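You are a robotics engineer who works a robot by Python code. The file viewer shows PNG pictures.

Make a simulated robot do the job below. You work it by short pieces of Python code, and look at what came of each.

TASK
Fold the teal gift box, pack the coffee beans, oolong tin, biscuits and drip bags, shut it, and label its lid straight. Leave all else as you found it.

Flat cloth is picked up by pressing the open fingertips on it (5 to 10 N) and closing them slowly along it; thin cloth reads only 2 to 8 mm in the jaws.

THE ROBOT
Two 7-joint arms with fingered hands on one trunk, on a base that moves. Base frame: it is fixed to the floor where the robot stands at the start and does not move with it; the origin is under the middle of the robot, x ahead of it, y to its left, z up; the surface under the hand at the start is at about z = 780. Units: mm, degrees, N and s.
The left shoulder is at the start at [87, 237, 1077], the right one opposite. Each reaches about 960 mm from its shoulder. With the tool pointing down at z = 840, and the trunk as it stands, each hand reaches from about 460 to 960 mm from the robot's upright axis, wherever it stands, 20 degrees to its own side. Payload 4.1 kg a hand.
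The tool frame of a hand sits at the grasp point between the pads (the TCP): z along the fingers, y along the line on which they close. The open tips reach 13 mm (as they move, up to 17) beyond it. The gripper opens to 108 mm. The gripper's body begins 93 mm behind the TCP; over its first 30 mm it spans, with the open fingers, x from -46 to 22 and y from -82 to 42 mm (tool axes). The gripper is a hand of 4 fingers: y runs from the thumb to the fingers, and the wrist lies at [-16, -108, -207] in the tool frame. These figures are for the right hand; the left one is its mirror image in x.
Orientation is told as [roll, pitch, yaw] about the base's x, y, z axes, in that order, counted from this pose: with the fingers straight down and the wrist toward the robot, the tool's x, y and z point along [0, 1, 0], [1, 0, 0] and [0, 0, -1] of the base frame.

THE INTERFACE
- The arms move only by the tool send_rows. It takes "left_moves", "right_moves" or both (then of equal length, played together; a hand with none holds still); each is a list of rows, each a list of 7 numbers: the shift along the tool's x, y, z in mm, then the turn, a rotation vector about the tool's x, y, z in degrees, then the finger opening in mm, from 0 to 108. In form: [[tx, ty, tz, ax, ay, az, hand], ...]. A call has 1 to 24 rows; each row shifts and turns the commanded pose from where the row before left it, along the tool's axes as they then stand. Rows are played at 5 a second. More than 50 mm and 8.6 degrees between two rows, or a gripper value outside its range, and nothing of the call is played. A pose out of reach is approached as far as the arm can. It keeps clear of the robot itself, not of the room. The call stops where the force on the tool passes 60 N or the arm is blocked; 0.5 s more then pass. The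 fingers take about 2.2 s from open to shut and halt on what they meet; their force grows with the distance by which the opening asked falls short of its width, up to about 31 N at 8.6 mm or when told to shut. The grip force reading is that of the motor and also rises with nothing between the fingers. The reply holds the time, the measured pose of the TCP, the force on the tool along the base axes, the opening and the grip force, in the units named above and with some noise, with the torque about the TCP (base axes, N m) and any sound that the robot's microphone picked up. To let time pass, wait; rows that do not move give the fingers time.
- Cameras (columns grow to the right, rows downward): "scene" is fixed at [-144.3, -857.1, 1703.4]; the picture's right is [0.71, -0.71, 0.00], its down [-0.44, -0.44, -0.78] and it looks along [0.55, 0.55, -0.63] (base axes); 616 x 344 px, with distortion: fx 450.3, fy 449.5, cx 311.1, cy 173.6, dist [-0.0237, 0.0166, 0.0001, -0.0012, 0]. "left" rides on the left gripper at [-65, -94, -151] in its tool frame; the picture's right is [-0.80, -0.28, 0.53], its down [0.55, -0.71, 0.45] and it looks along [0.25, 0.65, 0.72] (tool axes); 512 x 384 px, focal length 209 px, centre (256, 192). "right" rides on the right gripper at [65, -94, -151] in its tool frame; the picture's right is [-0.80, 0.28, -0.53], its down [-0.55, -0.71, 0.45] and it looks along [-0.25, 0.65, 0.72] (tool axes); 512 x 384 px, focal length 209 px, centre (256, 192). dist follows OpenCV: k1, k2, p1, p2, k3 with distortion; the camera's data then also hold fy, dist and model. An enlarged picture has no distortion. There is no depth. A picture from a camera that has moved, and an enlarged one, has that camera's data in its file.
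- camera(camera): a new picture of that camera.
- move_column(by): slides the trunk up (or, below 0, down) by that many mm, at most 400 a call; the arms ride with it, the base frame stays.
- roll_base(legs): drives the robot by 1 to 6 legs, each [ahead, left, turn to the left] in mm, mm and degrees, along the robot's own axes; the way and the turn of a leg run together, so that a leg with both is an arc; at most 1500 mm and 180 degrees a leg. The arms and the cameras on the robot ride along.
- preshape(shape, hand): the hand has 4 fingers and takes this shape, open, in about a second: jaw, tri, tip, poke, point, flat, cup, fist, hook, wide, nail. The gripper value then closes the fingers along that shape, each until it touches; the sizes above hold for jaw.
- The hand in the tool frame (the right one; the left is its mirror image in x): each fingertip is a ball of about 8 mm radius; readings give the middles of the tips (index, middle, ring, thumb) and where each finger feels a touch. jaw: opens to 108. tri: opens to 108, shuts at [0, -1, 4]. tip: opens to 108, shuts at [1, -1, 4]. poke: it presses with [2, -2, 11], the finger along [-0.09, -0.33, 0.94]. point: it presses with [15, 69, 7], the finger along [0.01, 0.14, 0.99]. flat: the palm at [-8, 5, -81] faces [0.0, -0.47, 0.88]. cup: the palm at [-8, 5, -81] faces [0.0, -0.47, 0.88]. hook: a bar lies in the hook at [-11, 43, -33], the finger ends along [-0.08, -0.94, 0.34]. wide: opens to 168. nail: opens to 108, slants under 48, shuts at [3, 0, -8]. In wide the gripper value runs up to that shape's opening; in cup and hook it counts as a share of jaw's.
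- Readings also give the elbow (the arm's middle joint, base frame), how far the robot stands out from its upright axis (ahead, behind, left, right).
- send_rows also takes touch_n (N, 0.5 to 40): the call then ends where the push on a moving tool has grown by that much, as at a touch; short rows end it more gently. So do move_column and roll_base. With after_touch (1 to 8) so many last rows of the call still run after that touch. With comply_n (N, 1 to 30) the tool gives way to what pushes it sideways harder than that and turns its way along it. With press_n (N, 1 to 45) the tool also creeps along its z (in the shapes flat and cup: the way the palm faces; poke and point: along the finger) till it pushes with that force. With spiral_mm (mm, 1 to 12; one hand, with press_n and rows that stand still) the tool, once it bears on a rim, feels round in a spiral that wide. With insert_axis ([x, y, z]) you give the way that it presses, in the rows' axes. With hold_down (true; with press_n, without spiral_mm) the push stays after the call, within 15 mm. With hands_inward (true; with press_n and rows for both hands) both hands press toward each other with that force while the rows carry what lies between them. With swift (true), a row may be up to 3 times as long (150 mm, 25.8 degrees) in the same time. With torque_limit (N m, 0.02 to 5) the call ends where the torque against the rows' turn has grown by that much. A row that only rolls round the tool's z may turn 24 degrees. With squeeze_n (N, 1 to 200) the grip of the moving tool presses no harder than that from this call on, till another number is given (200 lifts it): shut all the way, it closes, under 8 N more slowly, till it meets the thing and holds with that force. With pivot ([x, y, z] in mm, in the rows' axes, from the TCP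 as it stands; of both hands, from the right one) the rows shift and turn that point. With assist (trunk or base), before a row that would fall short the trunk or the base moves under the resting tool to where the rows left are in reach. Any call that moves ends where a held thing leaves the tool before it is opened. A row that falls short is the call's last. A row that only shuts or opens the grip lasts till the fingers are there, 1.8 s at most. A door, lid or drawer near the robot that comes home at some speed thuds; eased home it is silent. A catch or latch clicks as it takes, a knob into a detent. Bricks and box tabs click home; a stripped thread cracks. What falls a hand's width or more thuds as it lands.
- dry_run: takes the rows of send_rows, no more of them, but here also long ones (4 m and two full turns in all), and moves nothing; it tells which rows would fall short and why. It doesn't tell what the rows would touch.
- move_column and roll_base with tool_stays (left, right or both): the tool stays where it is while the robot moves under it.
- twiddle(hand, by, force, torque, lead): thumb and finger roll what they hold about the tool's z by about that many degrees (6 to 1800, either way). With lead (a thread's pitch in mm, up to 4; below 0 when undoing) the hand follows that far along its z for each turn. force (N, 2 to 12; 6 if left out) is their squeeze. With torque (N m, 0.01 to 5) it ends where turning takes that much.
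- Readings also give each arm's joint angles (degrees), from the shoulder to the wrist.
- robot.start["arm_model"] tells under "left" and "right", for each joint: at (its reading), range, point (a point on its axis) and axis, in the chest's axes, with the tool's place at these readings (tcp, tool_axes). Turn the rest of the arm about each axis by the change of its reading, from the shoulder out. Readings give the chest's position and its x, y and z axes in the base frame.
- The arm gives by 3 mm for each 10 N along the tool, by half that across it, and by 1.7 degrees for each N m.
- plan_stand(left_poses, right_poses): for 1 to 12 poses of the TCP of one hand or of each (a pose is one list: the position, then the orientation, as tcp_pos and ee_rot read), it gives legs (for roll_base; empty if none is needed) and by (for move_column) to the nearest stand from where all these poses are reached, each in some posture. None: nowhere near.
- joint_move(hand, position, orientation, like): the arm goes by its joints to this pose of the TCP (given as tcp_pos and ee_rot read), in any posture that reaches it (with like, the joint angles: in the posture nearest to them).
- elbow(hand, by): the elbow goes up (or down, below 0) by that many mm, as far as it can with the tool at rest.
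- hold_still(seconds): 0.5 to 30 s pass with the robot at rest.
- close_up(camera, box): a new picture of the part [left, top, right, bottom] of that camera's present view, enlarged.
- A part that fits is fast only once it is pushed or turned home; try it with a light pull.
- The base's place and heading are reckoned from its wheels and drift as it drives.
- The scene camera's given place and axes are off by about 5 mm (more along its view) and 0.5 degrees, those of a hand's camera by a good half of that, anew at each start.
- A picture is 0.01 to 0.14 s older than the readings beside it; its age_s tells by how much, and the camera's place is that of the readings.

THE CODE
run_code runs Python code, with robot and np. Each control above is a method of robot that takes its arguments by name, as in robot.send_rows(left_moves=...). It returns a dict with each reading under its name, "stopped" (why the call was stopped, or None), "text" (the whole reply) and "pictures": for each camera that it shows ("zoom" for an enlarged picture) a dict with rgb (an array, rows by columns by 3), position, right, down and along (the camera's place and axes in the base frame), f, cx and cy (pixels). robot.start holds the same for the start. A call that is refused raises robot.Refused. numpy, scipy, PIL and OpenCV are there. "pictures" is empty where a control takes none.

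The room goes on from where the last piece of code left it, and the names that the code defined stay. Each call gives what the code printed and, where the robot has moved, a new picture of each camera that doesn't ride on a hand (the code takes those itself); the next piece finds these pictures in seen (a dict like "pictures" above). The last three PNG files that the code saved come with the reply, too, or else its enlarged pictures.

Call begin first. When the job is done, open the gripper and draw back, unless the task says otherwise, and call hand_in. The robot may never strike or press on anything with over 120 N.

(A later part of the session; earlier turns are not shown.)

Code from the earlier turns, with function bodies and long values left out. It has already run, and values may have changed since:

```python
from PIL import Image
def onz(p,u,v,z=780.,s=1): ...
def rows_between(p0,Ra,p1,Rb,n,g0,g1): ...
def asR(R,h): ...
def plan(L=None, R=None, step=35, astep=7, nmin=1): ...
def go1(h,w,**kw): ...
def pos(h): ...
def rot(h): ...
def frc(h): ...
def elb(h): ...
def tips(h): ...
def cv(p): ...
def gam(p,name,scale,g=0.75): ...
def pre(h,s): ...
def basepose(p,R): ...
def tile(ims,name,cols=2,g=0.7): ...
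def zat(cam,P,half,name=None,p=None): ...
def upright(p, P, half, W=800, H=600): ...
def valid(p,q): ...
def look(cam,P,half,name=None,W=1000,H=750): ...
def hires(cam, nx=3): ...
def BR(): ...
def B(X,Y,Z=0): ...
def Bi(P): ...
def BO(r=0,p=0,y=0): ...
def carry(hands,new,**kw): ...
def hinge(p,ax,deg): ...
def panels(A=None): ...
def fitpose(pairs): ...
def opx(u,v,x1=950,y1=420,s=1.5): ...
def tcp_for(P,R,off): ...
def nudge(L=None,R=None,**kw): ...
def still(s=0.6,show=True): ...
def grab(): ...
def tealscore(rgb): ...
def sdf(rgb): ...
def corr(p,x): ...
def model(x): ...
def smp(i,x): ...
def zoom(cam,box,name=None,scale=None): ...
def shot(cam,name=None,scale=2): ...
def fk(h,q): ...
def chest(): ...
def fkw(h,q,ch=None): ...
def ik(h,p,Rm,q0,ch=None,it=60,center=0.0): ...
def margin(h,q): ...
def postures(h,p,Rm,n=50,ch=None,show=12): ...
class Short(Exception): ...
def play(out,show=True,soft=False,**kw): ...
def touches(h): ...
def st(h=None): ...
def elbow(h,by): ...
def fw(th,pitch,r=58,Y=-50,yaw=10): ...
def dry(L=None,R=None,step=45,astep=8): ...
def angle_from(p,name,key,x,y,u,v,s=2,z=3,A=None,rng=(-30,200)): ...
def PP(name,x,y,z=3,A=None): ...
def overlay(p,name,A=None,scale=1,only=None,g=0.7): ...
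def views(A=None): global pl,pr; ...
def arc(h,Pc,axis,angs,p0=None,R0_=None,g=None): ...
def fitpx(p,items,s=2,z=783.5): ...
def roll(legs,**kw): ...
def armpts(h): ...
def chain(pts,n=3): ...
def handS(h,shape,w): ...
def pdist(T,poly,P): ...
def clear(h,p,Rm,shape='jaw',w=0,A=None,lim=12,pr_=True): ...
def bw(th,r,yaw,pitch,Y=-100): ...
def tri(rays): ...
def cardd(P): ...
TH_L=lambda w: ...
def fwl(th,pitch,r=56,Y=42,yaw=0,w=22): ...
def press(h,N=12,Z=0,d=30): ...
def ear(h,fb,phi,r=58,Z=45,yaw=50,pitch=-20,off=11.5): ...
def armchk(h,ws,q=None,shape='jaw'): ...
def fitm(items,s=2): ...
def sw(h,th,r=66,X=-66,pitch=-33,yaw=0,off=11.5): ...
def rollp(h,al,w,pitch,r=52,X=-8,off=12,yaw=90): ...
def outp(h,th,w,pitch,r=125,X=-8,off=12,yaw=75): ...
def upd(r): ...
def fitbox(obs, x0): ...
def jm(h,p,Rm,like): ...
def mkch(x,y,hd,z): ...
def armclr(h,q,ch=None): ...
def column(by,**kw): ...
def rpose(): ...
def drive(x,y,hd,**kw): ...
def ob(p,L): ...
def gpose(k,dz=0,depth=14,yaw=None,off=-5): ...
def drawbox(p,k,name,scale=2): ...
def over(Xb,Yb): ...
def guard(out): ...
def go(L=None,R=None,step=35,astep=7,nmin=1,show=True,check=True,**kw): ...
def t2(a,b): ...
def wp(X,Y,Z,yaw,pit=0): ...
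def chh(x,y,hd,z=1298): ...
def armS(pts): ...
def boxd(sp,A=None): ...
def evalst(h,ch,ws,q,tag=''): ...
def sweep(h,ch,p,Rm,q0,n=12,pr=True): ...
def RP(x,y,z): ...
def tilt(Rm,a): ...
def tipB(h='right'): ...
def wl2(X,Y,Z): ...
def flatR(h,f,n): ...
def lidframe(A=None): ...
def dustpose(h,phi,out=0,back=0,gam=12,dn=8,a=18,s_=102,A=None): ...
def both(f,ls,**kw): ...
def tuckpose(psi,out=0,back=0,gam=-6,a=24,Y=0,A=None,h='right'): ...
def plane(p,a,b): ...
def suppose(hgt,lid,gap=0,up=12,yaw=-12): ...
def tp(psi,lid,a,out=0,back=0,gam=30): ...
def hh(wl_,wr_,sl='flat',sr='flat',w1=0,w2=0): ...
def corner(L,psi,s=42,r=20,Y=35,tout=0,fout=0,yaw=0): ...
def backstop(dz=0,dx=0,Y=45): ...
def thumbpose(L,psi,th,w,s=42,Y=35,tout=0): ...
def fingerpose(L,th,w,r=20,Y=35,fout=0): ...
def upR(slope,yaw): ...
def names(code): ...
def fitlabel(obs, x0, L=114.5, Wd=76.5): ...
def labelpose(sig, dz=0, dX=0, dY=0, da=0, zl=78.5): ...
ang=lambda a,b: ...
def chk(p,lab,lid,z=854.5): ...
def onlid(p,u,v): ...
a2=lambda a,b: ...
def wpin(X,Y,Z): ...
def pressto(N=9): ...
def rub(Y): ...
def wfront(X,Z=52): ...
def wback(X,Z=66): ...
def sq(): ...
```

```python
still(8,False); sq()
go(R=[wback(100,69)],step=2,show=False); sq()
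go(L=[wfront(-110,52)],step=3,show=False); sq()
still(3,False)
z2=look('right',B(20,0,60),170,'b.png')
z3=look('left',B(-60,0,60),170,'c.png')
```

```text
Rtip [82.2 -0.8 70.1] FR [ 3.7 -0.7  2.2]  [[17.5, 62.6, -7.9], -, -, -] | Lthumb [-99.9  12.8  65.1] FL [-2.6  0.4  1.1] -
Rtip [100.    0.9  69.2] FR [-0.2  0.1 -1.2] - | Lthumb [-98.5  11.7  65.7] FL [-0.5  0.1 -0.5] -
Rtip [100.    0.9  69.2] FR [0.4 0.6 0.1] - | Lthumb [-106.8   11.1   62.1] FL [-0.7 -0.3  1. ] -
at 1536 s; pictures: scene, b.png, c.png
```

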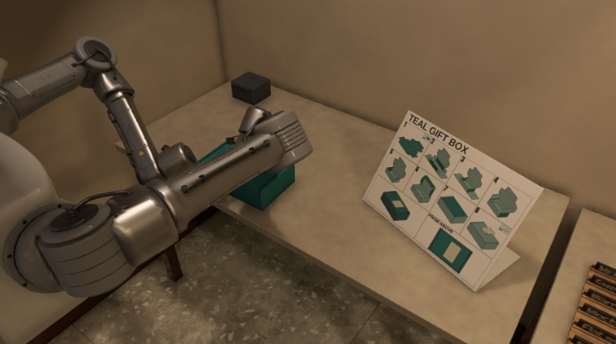

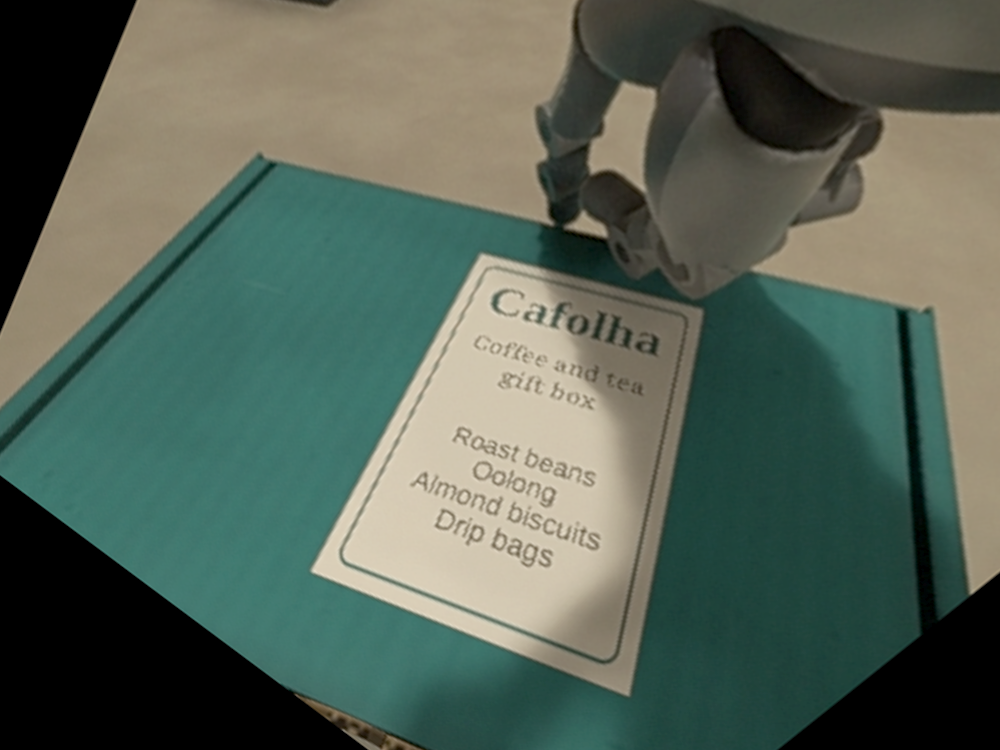

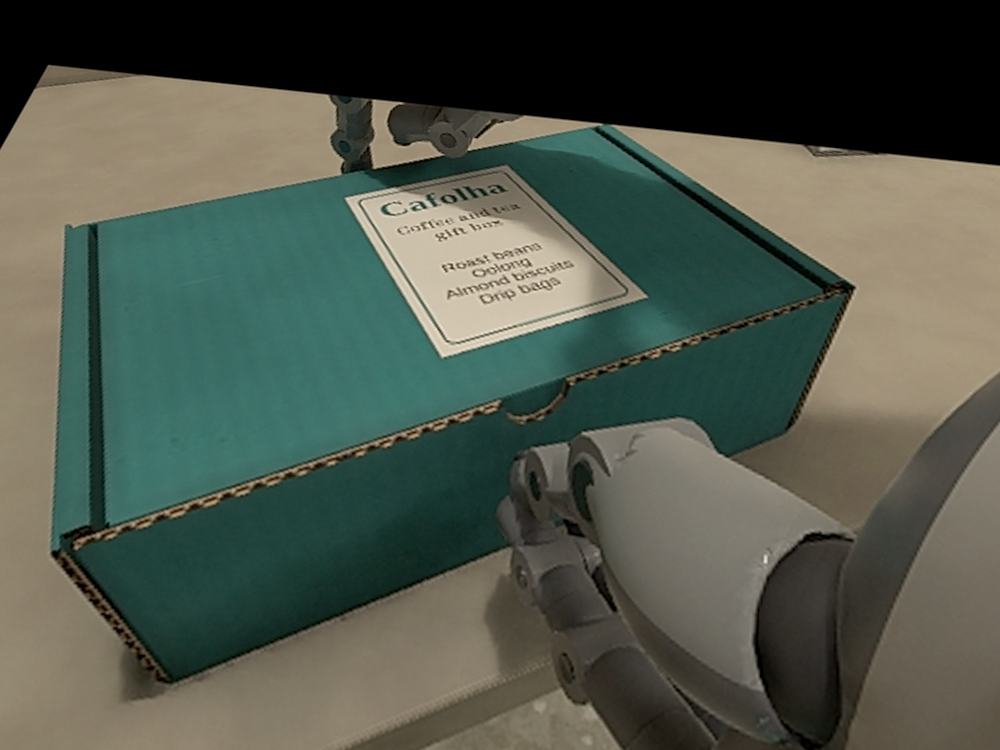

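```python
go(R=[wback(108,140)],step=20,show=False)
go(L=[wfront(-135,70),wfront(-135,140)],step=25,show=False)
go(R=[([470,-200,960],BO(0,-15,52),104)],step=30)
still(0.6,False)
z1=look('right',B(0,0,60),190,'a.png')
z2=look('left',B(0,0,60),190,'b.png')
z3=look('scene',B(0,0,60),190,'c.png')
```

```text
R p [ 470.9 -200.3  959.3] rpy [  0.3 -15.4  55.2] F [ 0.1 -0.  -0.1] w 103.7 gf 0.0 j [  84   62 -105  110   40   -9   52] elb [ 184. -579. 1272.] T -
at 1542 s; pictures: scene, a.png, b.png, c.png
```

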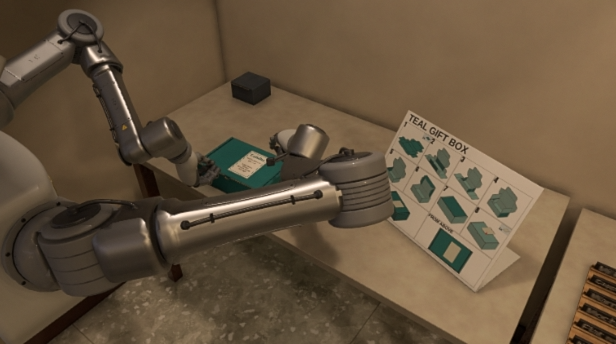

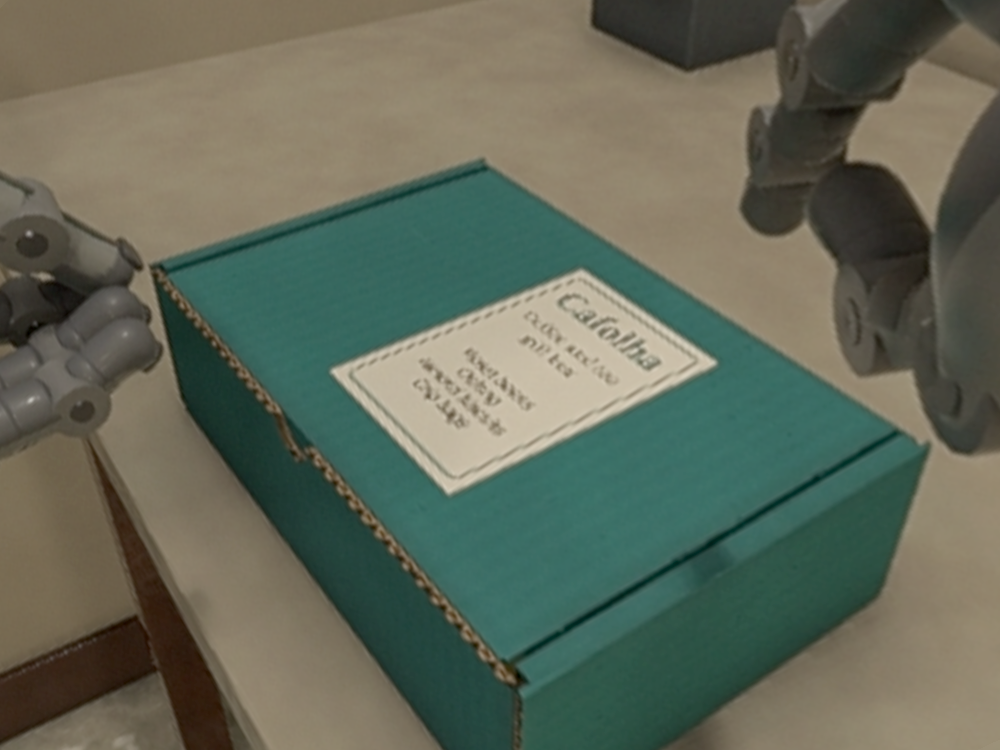

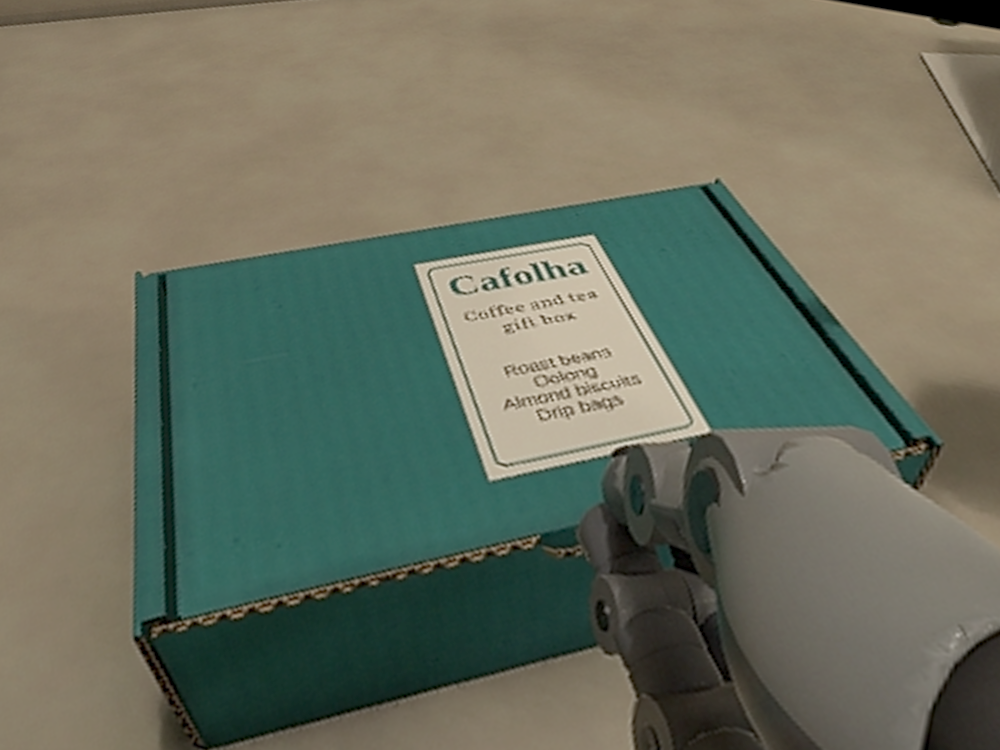

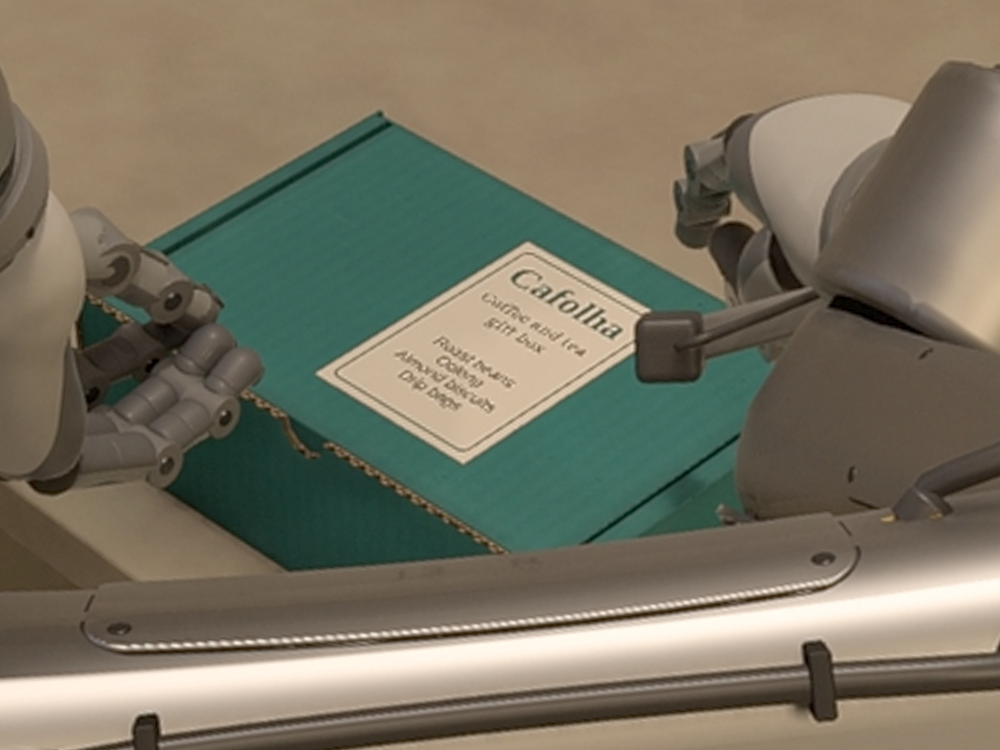

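```python
pts_={'sideR back top':((928,444),(718,180)),'sideL back top':((485,158),(138,273)),'lid back R':((897,432),(699,187)),'lid back L':((487,167),(166,273)),
'lab farL':((582,268),(415,265)),'lab farR':((717,362),(595,235)),'lab nearL':((330,370),(490,480)),'sideL front top':((151,266),(135,636)),'sideR front top':((522,697),(944,445))}
for k_,(a_,b_) in pts_.items():
    r_=t2(a_,b_); P_=r_[0] if isinstance(r_,tuple) else r_
    print(k_,Bi(np.array(P_)).round(1), r_[1] if isinstance(r_,tuple) else '')
print('back R bottom',Bi(onz(z1,880,597,780.5)).round(1))
print('front L bottom',Bi(onz(z1,186,409,780.5)).round(1))
z4=look('right',B(80,-120,70),45,'a.png')
z5=look('right',B(-85,-120,70),45,'b.png')
z6=look('left',B(-85,120,60),55,'c.png')
```

```text
sideR back top [  80.8 -128.5   74.3] [0.3, 0.3]
sideL back top [ 83.9 127.6  74.8] [0.2, 0.2]
lid back R [  78.7 -118.1   73.6] [0.2, 0.2]
lid back L [ 77.1 116.2  76.9] [0.1, 0.1]
lab farL [55.2 19.6 76.8] [0.6, 0.6]
lab farR [ 54.1 -57.7  76.6] [0.6, 0.6]
lab nearL [-59.9  21.2  75.9] [0.3, 0.3]
sideL front top [-83.8 129.9  74. ] [0.0, 0.0]
sideR front top [ -86.6 -127.7   73.9] [0.7, 0.7]
back R bottom [  80.  -129.8    0.5]
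front L bottom [-84.4 125.5   0.5]
at 1542 s; pictures: a.png, b.png, c.png
```

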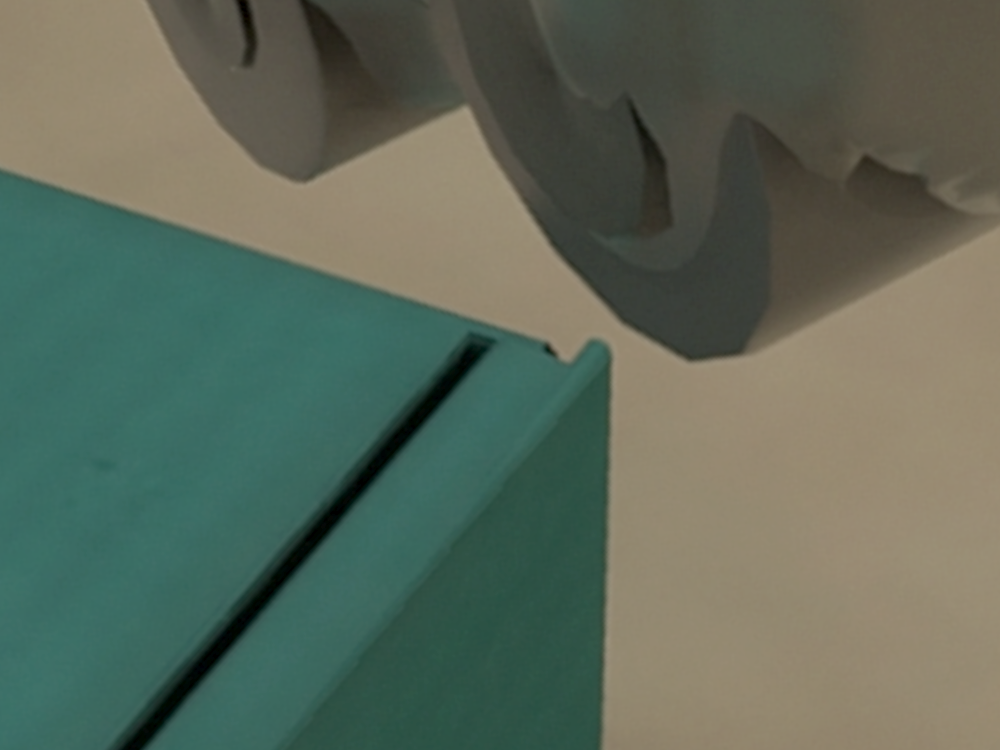

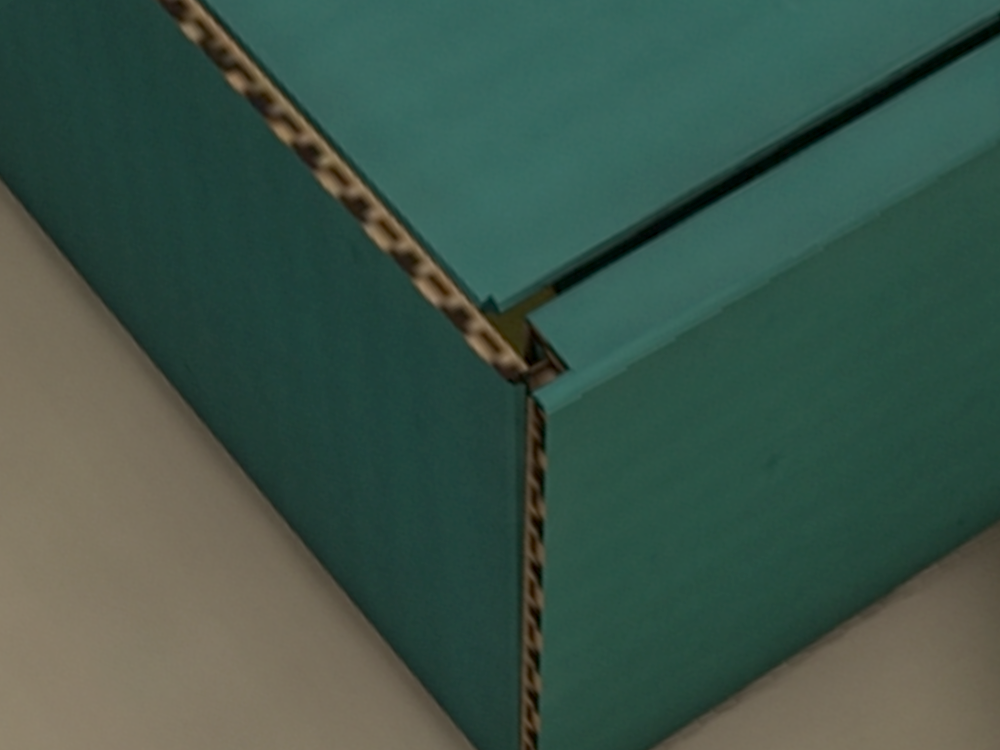

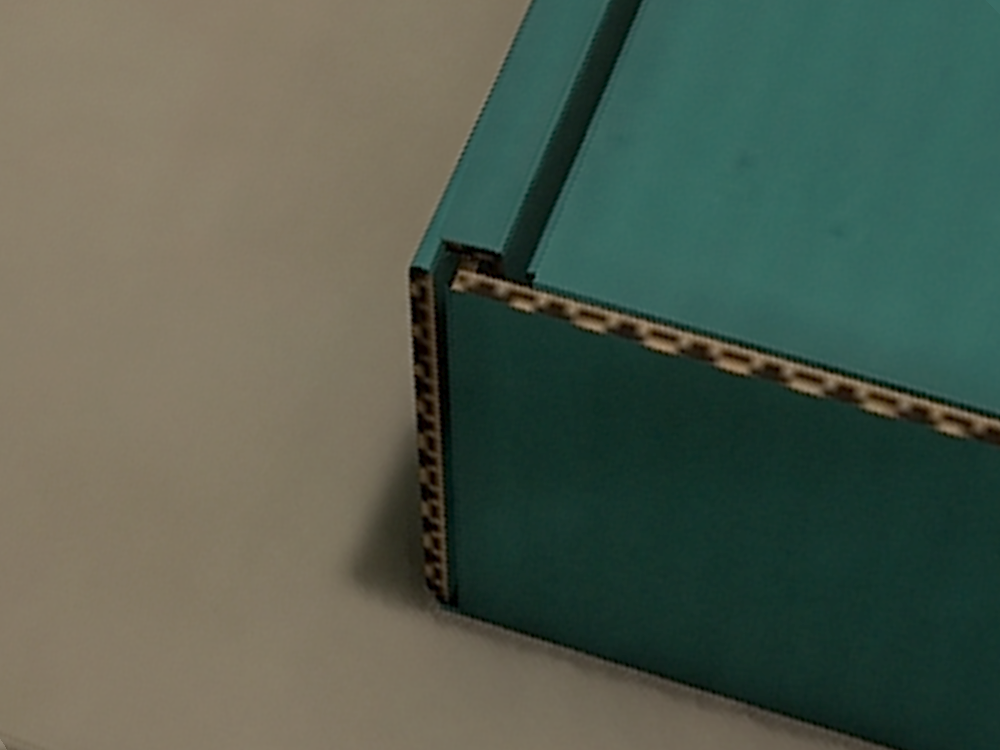

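```python
z1=look('right',B(-82,120,74),30,'a.png')
z2=look('left',B(-82,120,74),30,'b.png')
z3=look('right',B(-82,0,70),45,'c.png')
```

```text
at 1542 s; pictures: a.png, b.png, c.png
```

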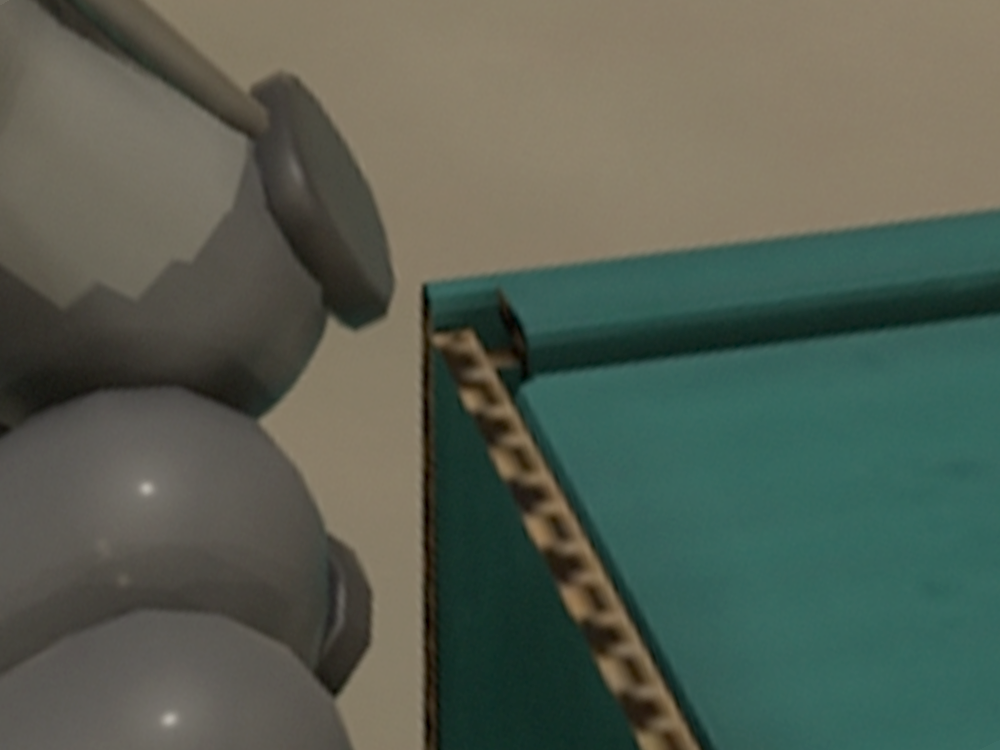

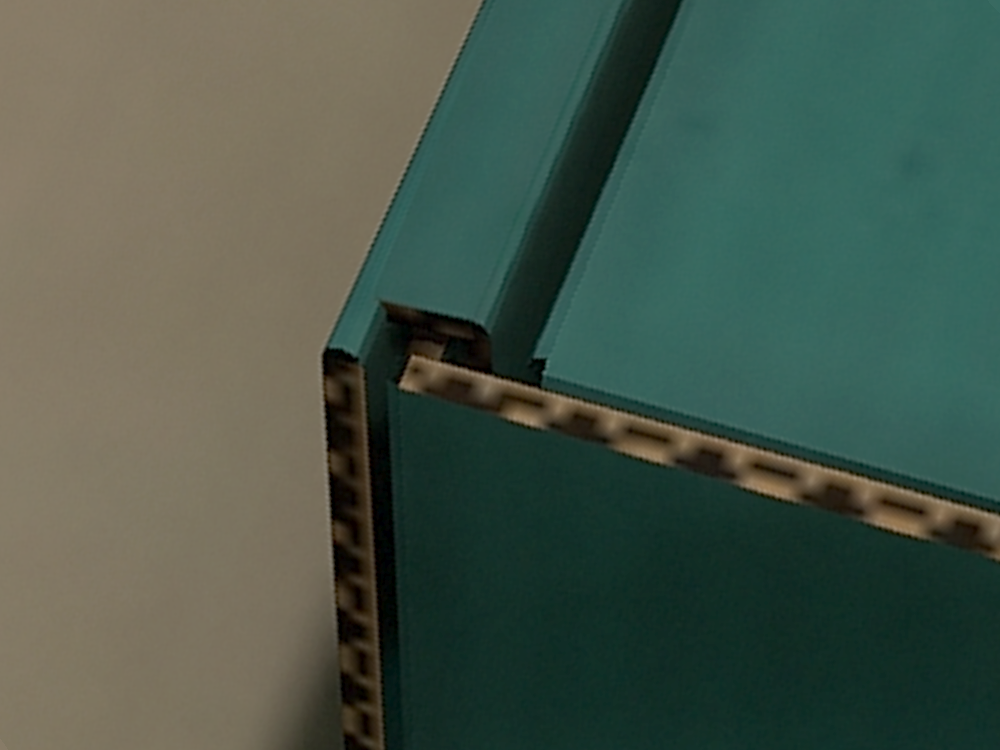

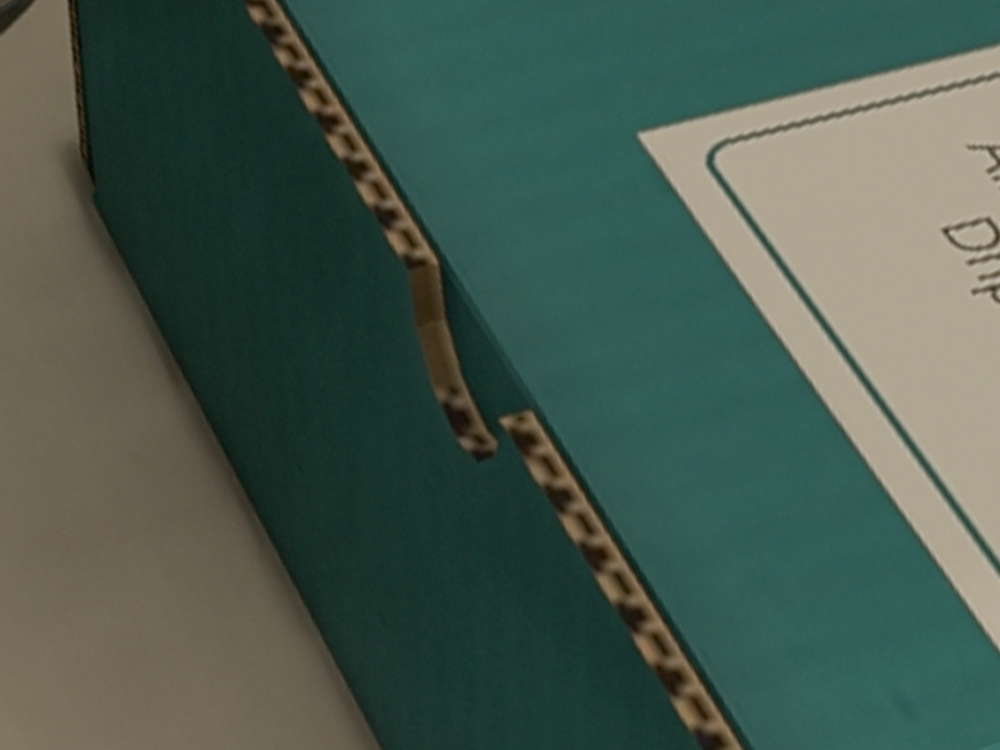

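```python
wl=[([345,60,1010],upR(35,3),0),([330,110,1030],upR(40,3),0)]
wr=[([420,-260,1020],BO(0,-15,40),104),([340,-290,1030],BO(0,-15,20),104)]
armchk('left',wl); armchk('right',wr,shape='point')
dry(L=wl,R=wr)
```

```text
q [ 102   61 -107  142   67  -66  -69] e0.000 mg 2 card 537 tbl - lwall 222 bwall 668 elb [ 192.  346. 1362.]
   q [ 106   70 -107  144   78  -64  -81] e0.001 mg 0 card 591 tbl - lwall 179 bwall 681 elb [ 144.  389. 1383.]
   q [ 82  76 -98 125  35 -23  62] e0.000 mg 19 card 305 tbl 333 lwall 836 bwall 573 elb [ 117. -640. 1289.]
   q [ 72  83 -90 144  19 -50  85] e0.011 mg 0 card 360 tbl - lwall 882 bwall 638 elb [  68. -672. 1273.]
DRY: every row is in reach
at 1542 s; pictures: scene
```

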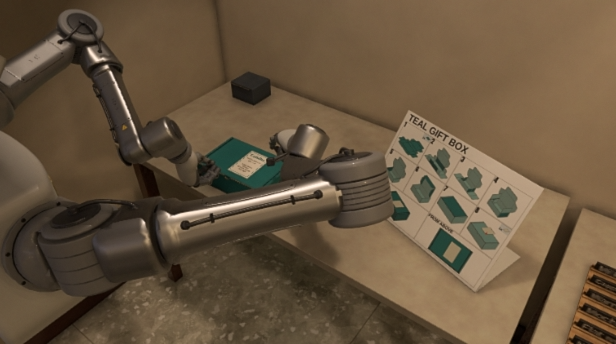

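```python
go(L=[([380,60,1000],upR(35,3),0)],R=[([420,-260,1010],BO(0,-15,40),104)],step=25,show=False)
pre('right','jaw'); pre('left','jaw')
go(L=[(None,None,108)],R=[(None,None,108)],nmin=3,show=False)
column(60)
still(1.0)
za=look('right',B(0,0,60),190,'a.png')
still(30,False)
z1=look('right',B(0,0,60),190,'b.png')
z2=look('left',B(0,0,60),190,'c.png')
print(np.abs(za['rgb'].astype(float)-z1['rgb']).mean())
```

```text
right jaw w 104.1 [[8.5, 60.6, 4.1], [-10.1, 57.9, 4.5], [-27.9, 52.8, 2.1], [-7.0, -52.9, 3.6]]
left jaw w 104.2 [[-7.5, 60.9, 3.4], [10.5, 59.6, 4.7], [27.7, 57.1, 2.4], [7.0, -58.9, 3.3]]
chest [-192.  -98. 1278.] None
L p [ 377.7   61.8 1059.8] rpy [  -0.2   54.8 -177. ] F [0.3 1.1 0.1] w 104.0 gf 0.0 j [ 101   60 -108  137   67  -64  -73] elb [ 198.  341. 1421.] T -
R p [ 419.6 -258.6 1068.4] rpy [ -0.  -15.   43.4] F [-0.2  0.  -0.8] w 105.0 gf 0.1 j [ 79  75 -96 125  33 -24  62] elb [ 118. -641. 1337.] T -
6.74068
at 1580 s; pictures: scene, a.png, b.png, c.png
```

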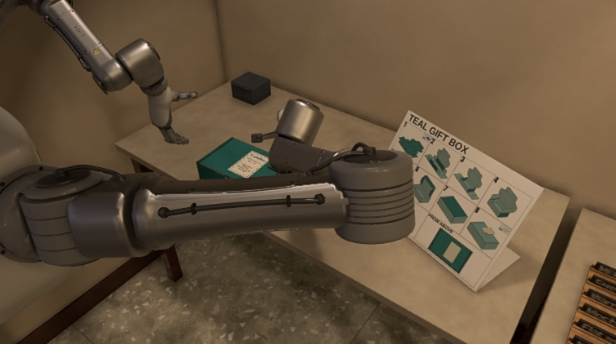

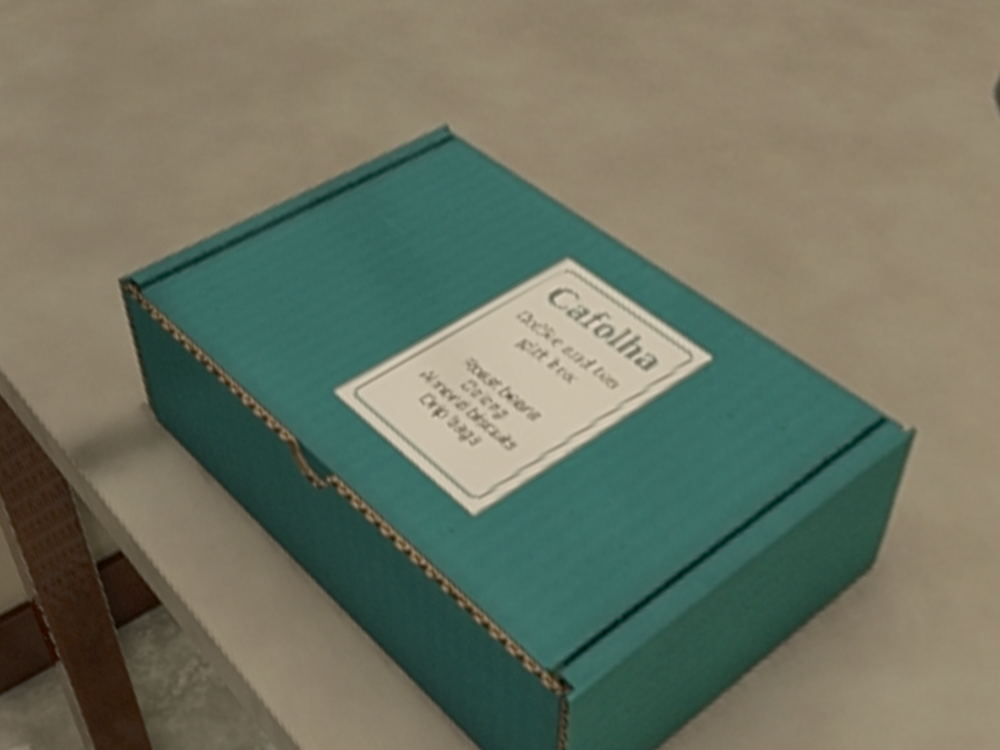

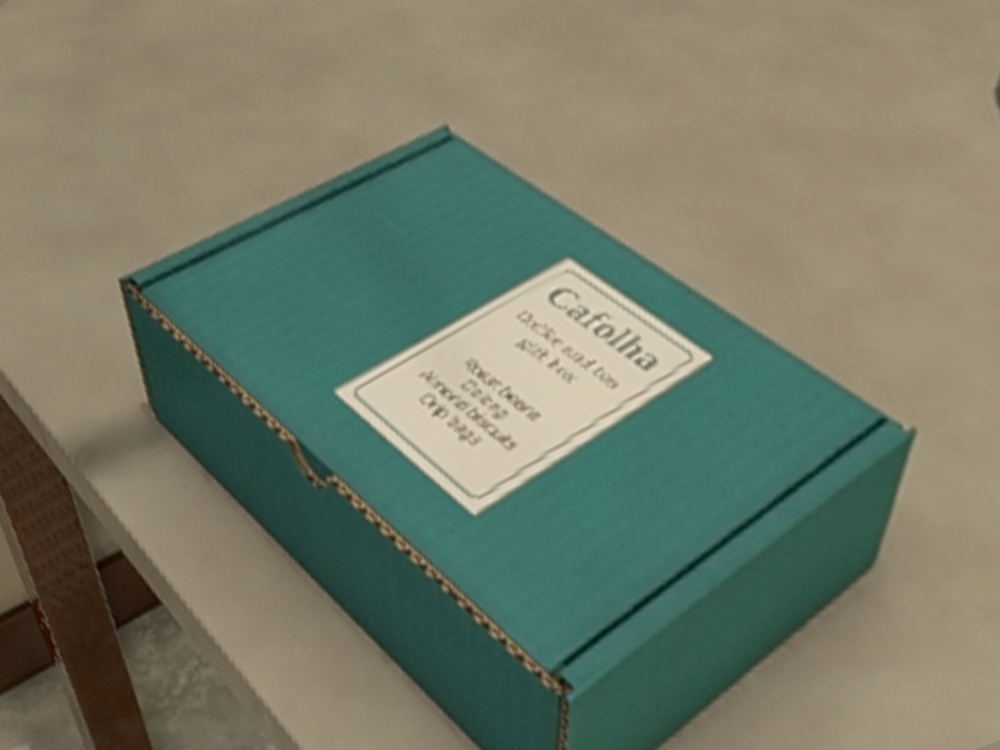

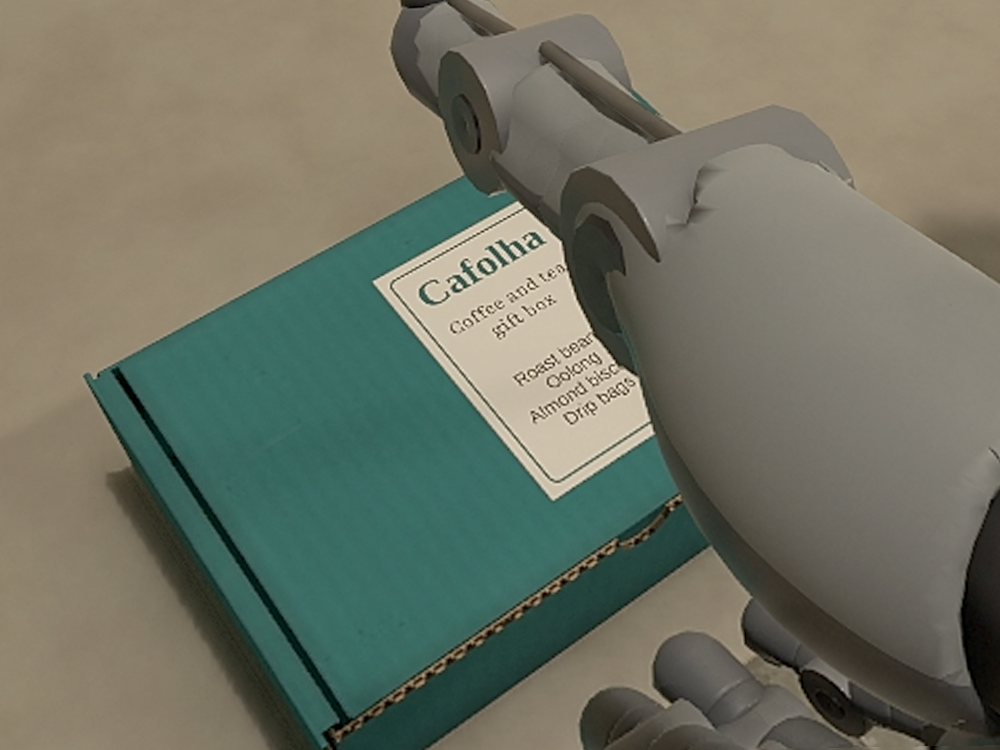

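```python
s0=robot.start['pictures']['scene']['rgb']; s1=robot.camera(camera='scene')['pictures']['scene']['rgb']
im=np.vstack([s0,s1]); Image.fromarray((255*(im/255.)**0.7).astype(np.uint8)).resize((1232,1376),Image.LANCZOS).save('a.png')
# label angle vs lid edges from the right camera
L_=[onlid(z1,*p) for p in ((567,258),(712,357),(475,515),(334,391))]
E_=[onlid(z1,*p) for p in ((452,137),(884,420),(556,673),(143,288))]
def ang_(Q): 
    Q=np.array(Q)[:,:2]; return [round(float((np.degrees(np.arctan2(*(Q[(i+1)%4]-Q[i])[::-1]))+45)%90-45),2) for i in range(4)], Q.mean(0).round(1)
print(ang_(L_),ang_(E_))
```

```text
([-0.56, -1.79, -0.59, -2.32], array([ -1.7, -15.5])) ([-0.51, -1.31, -0.65, -2.71], array([-2.2,  1.7]))
at 1580 s; pictures: a.png
```

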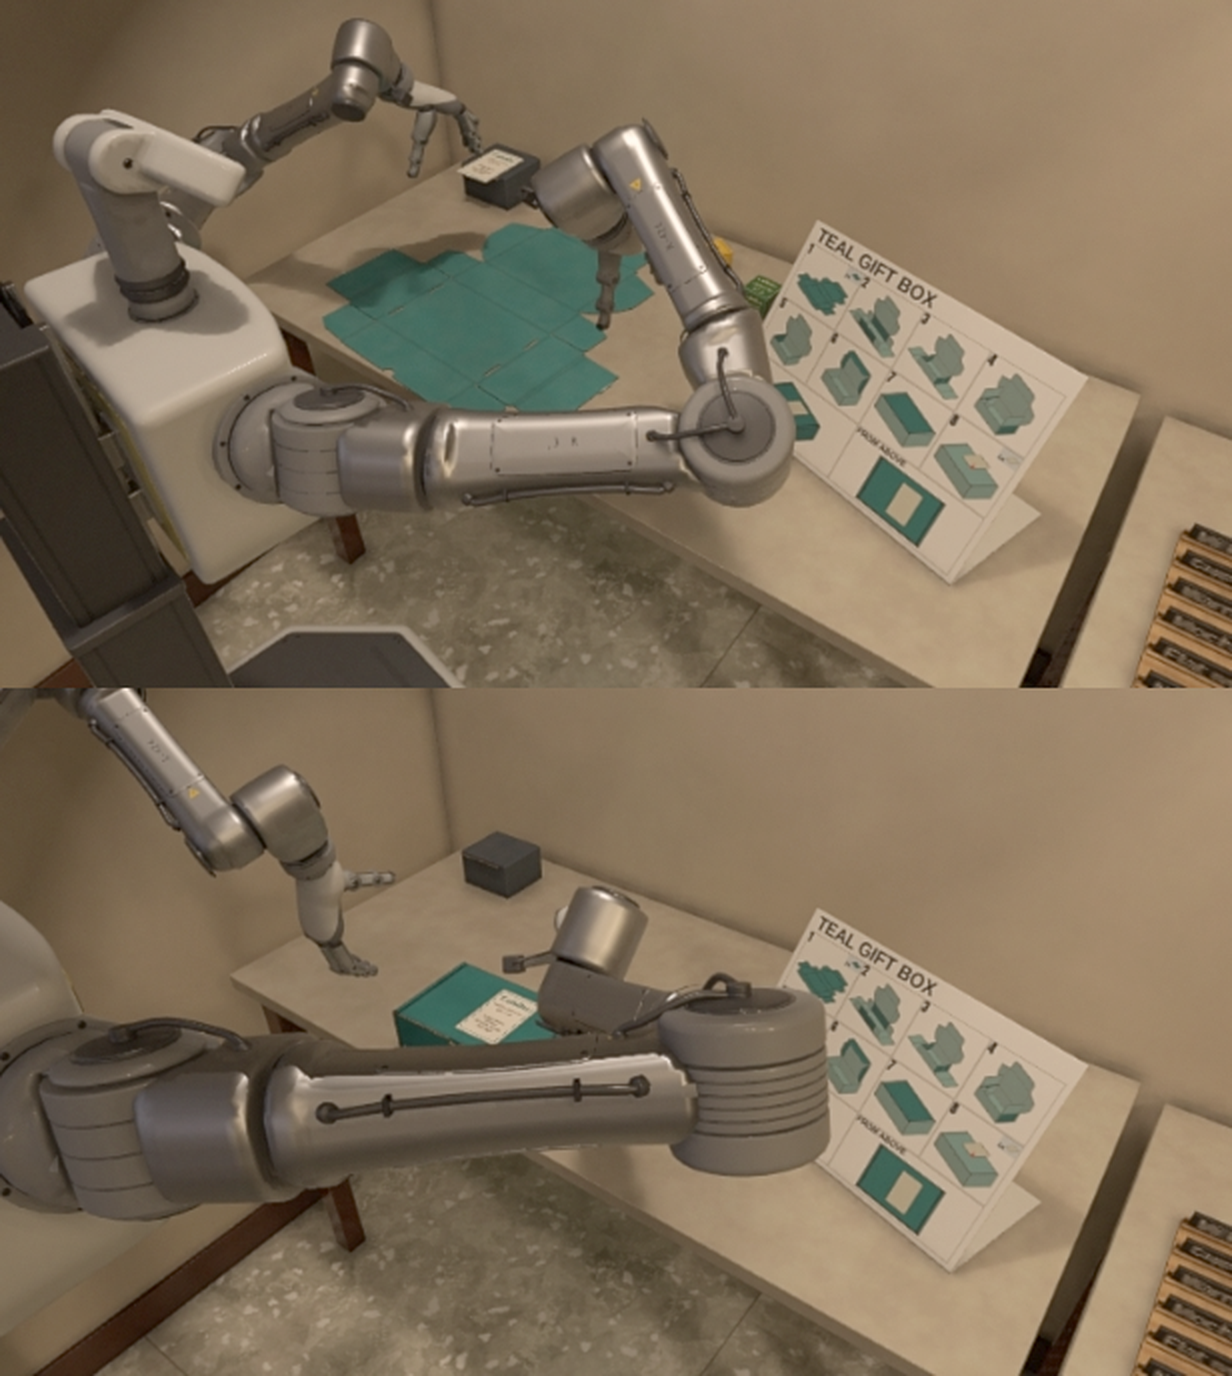

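Request:
hand_in()

```text
Handed in.
```

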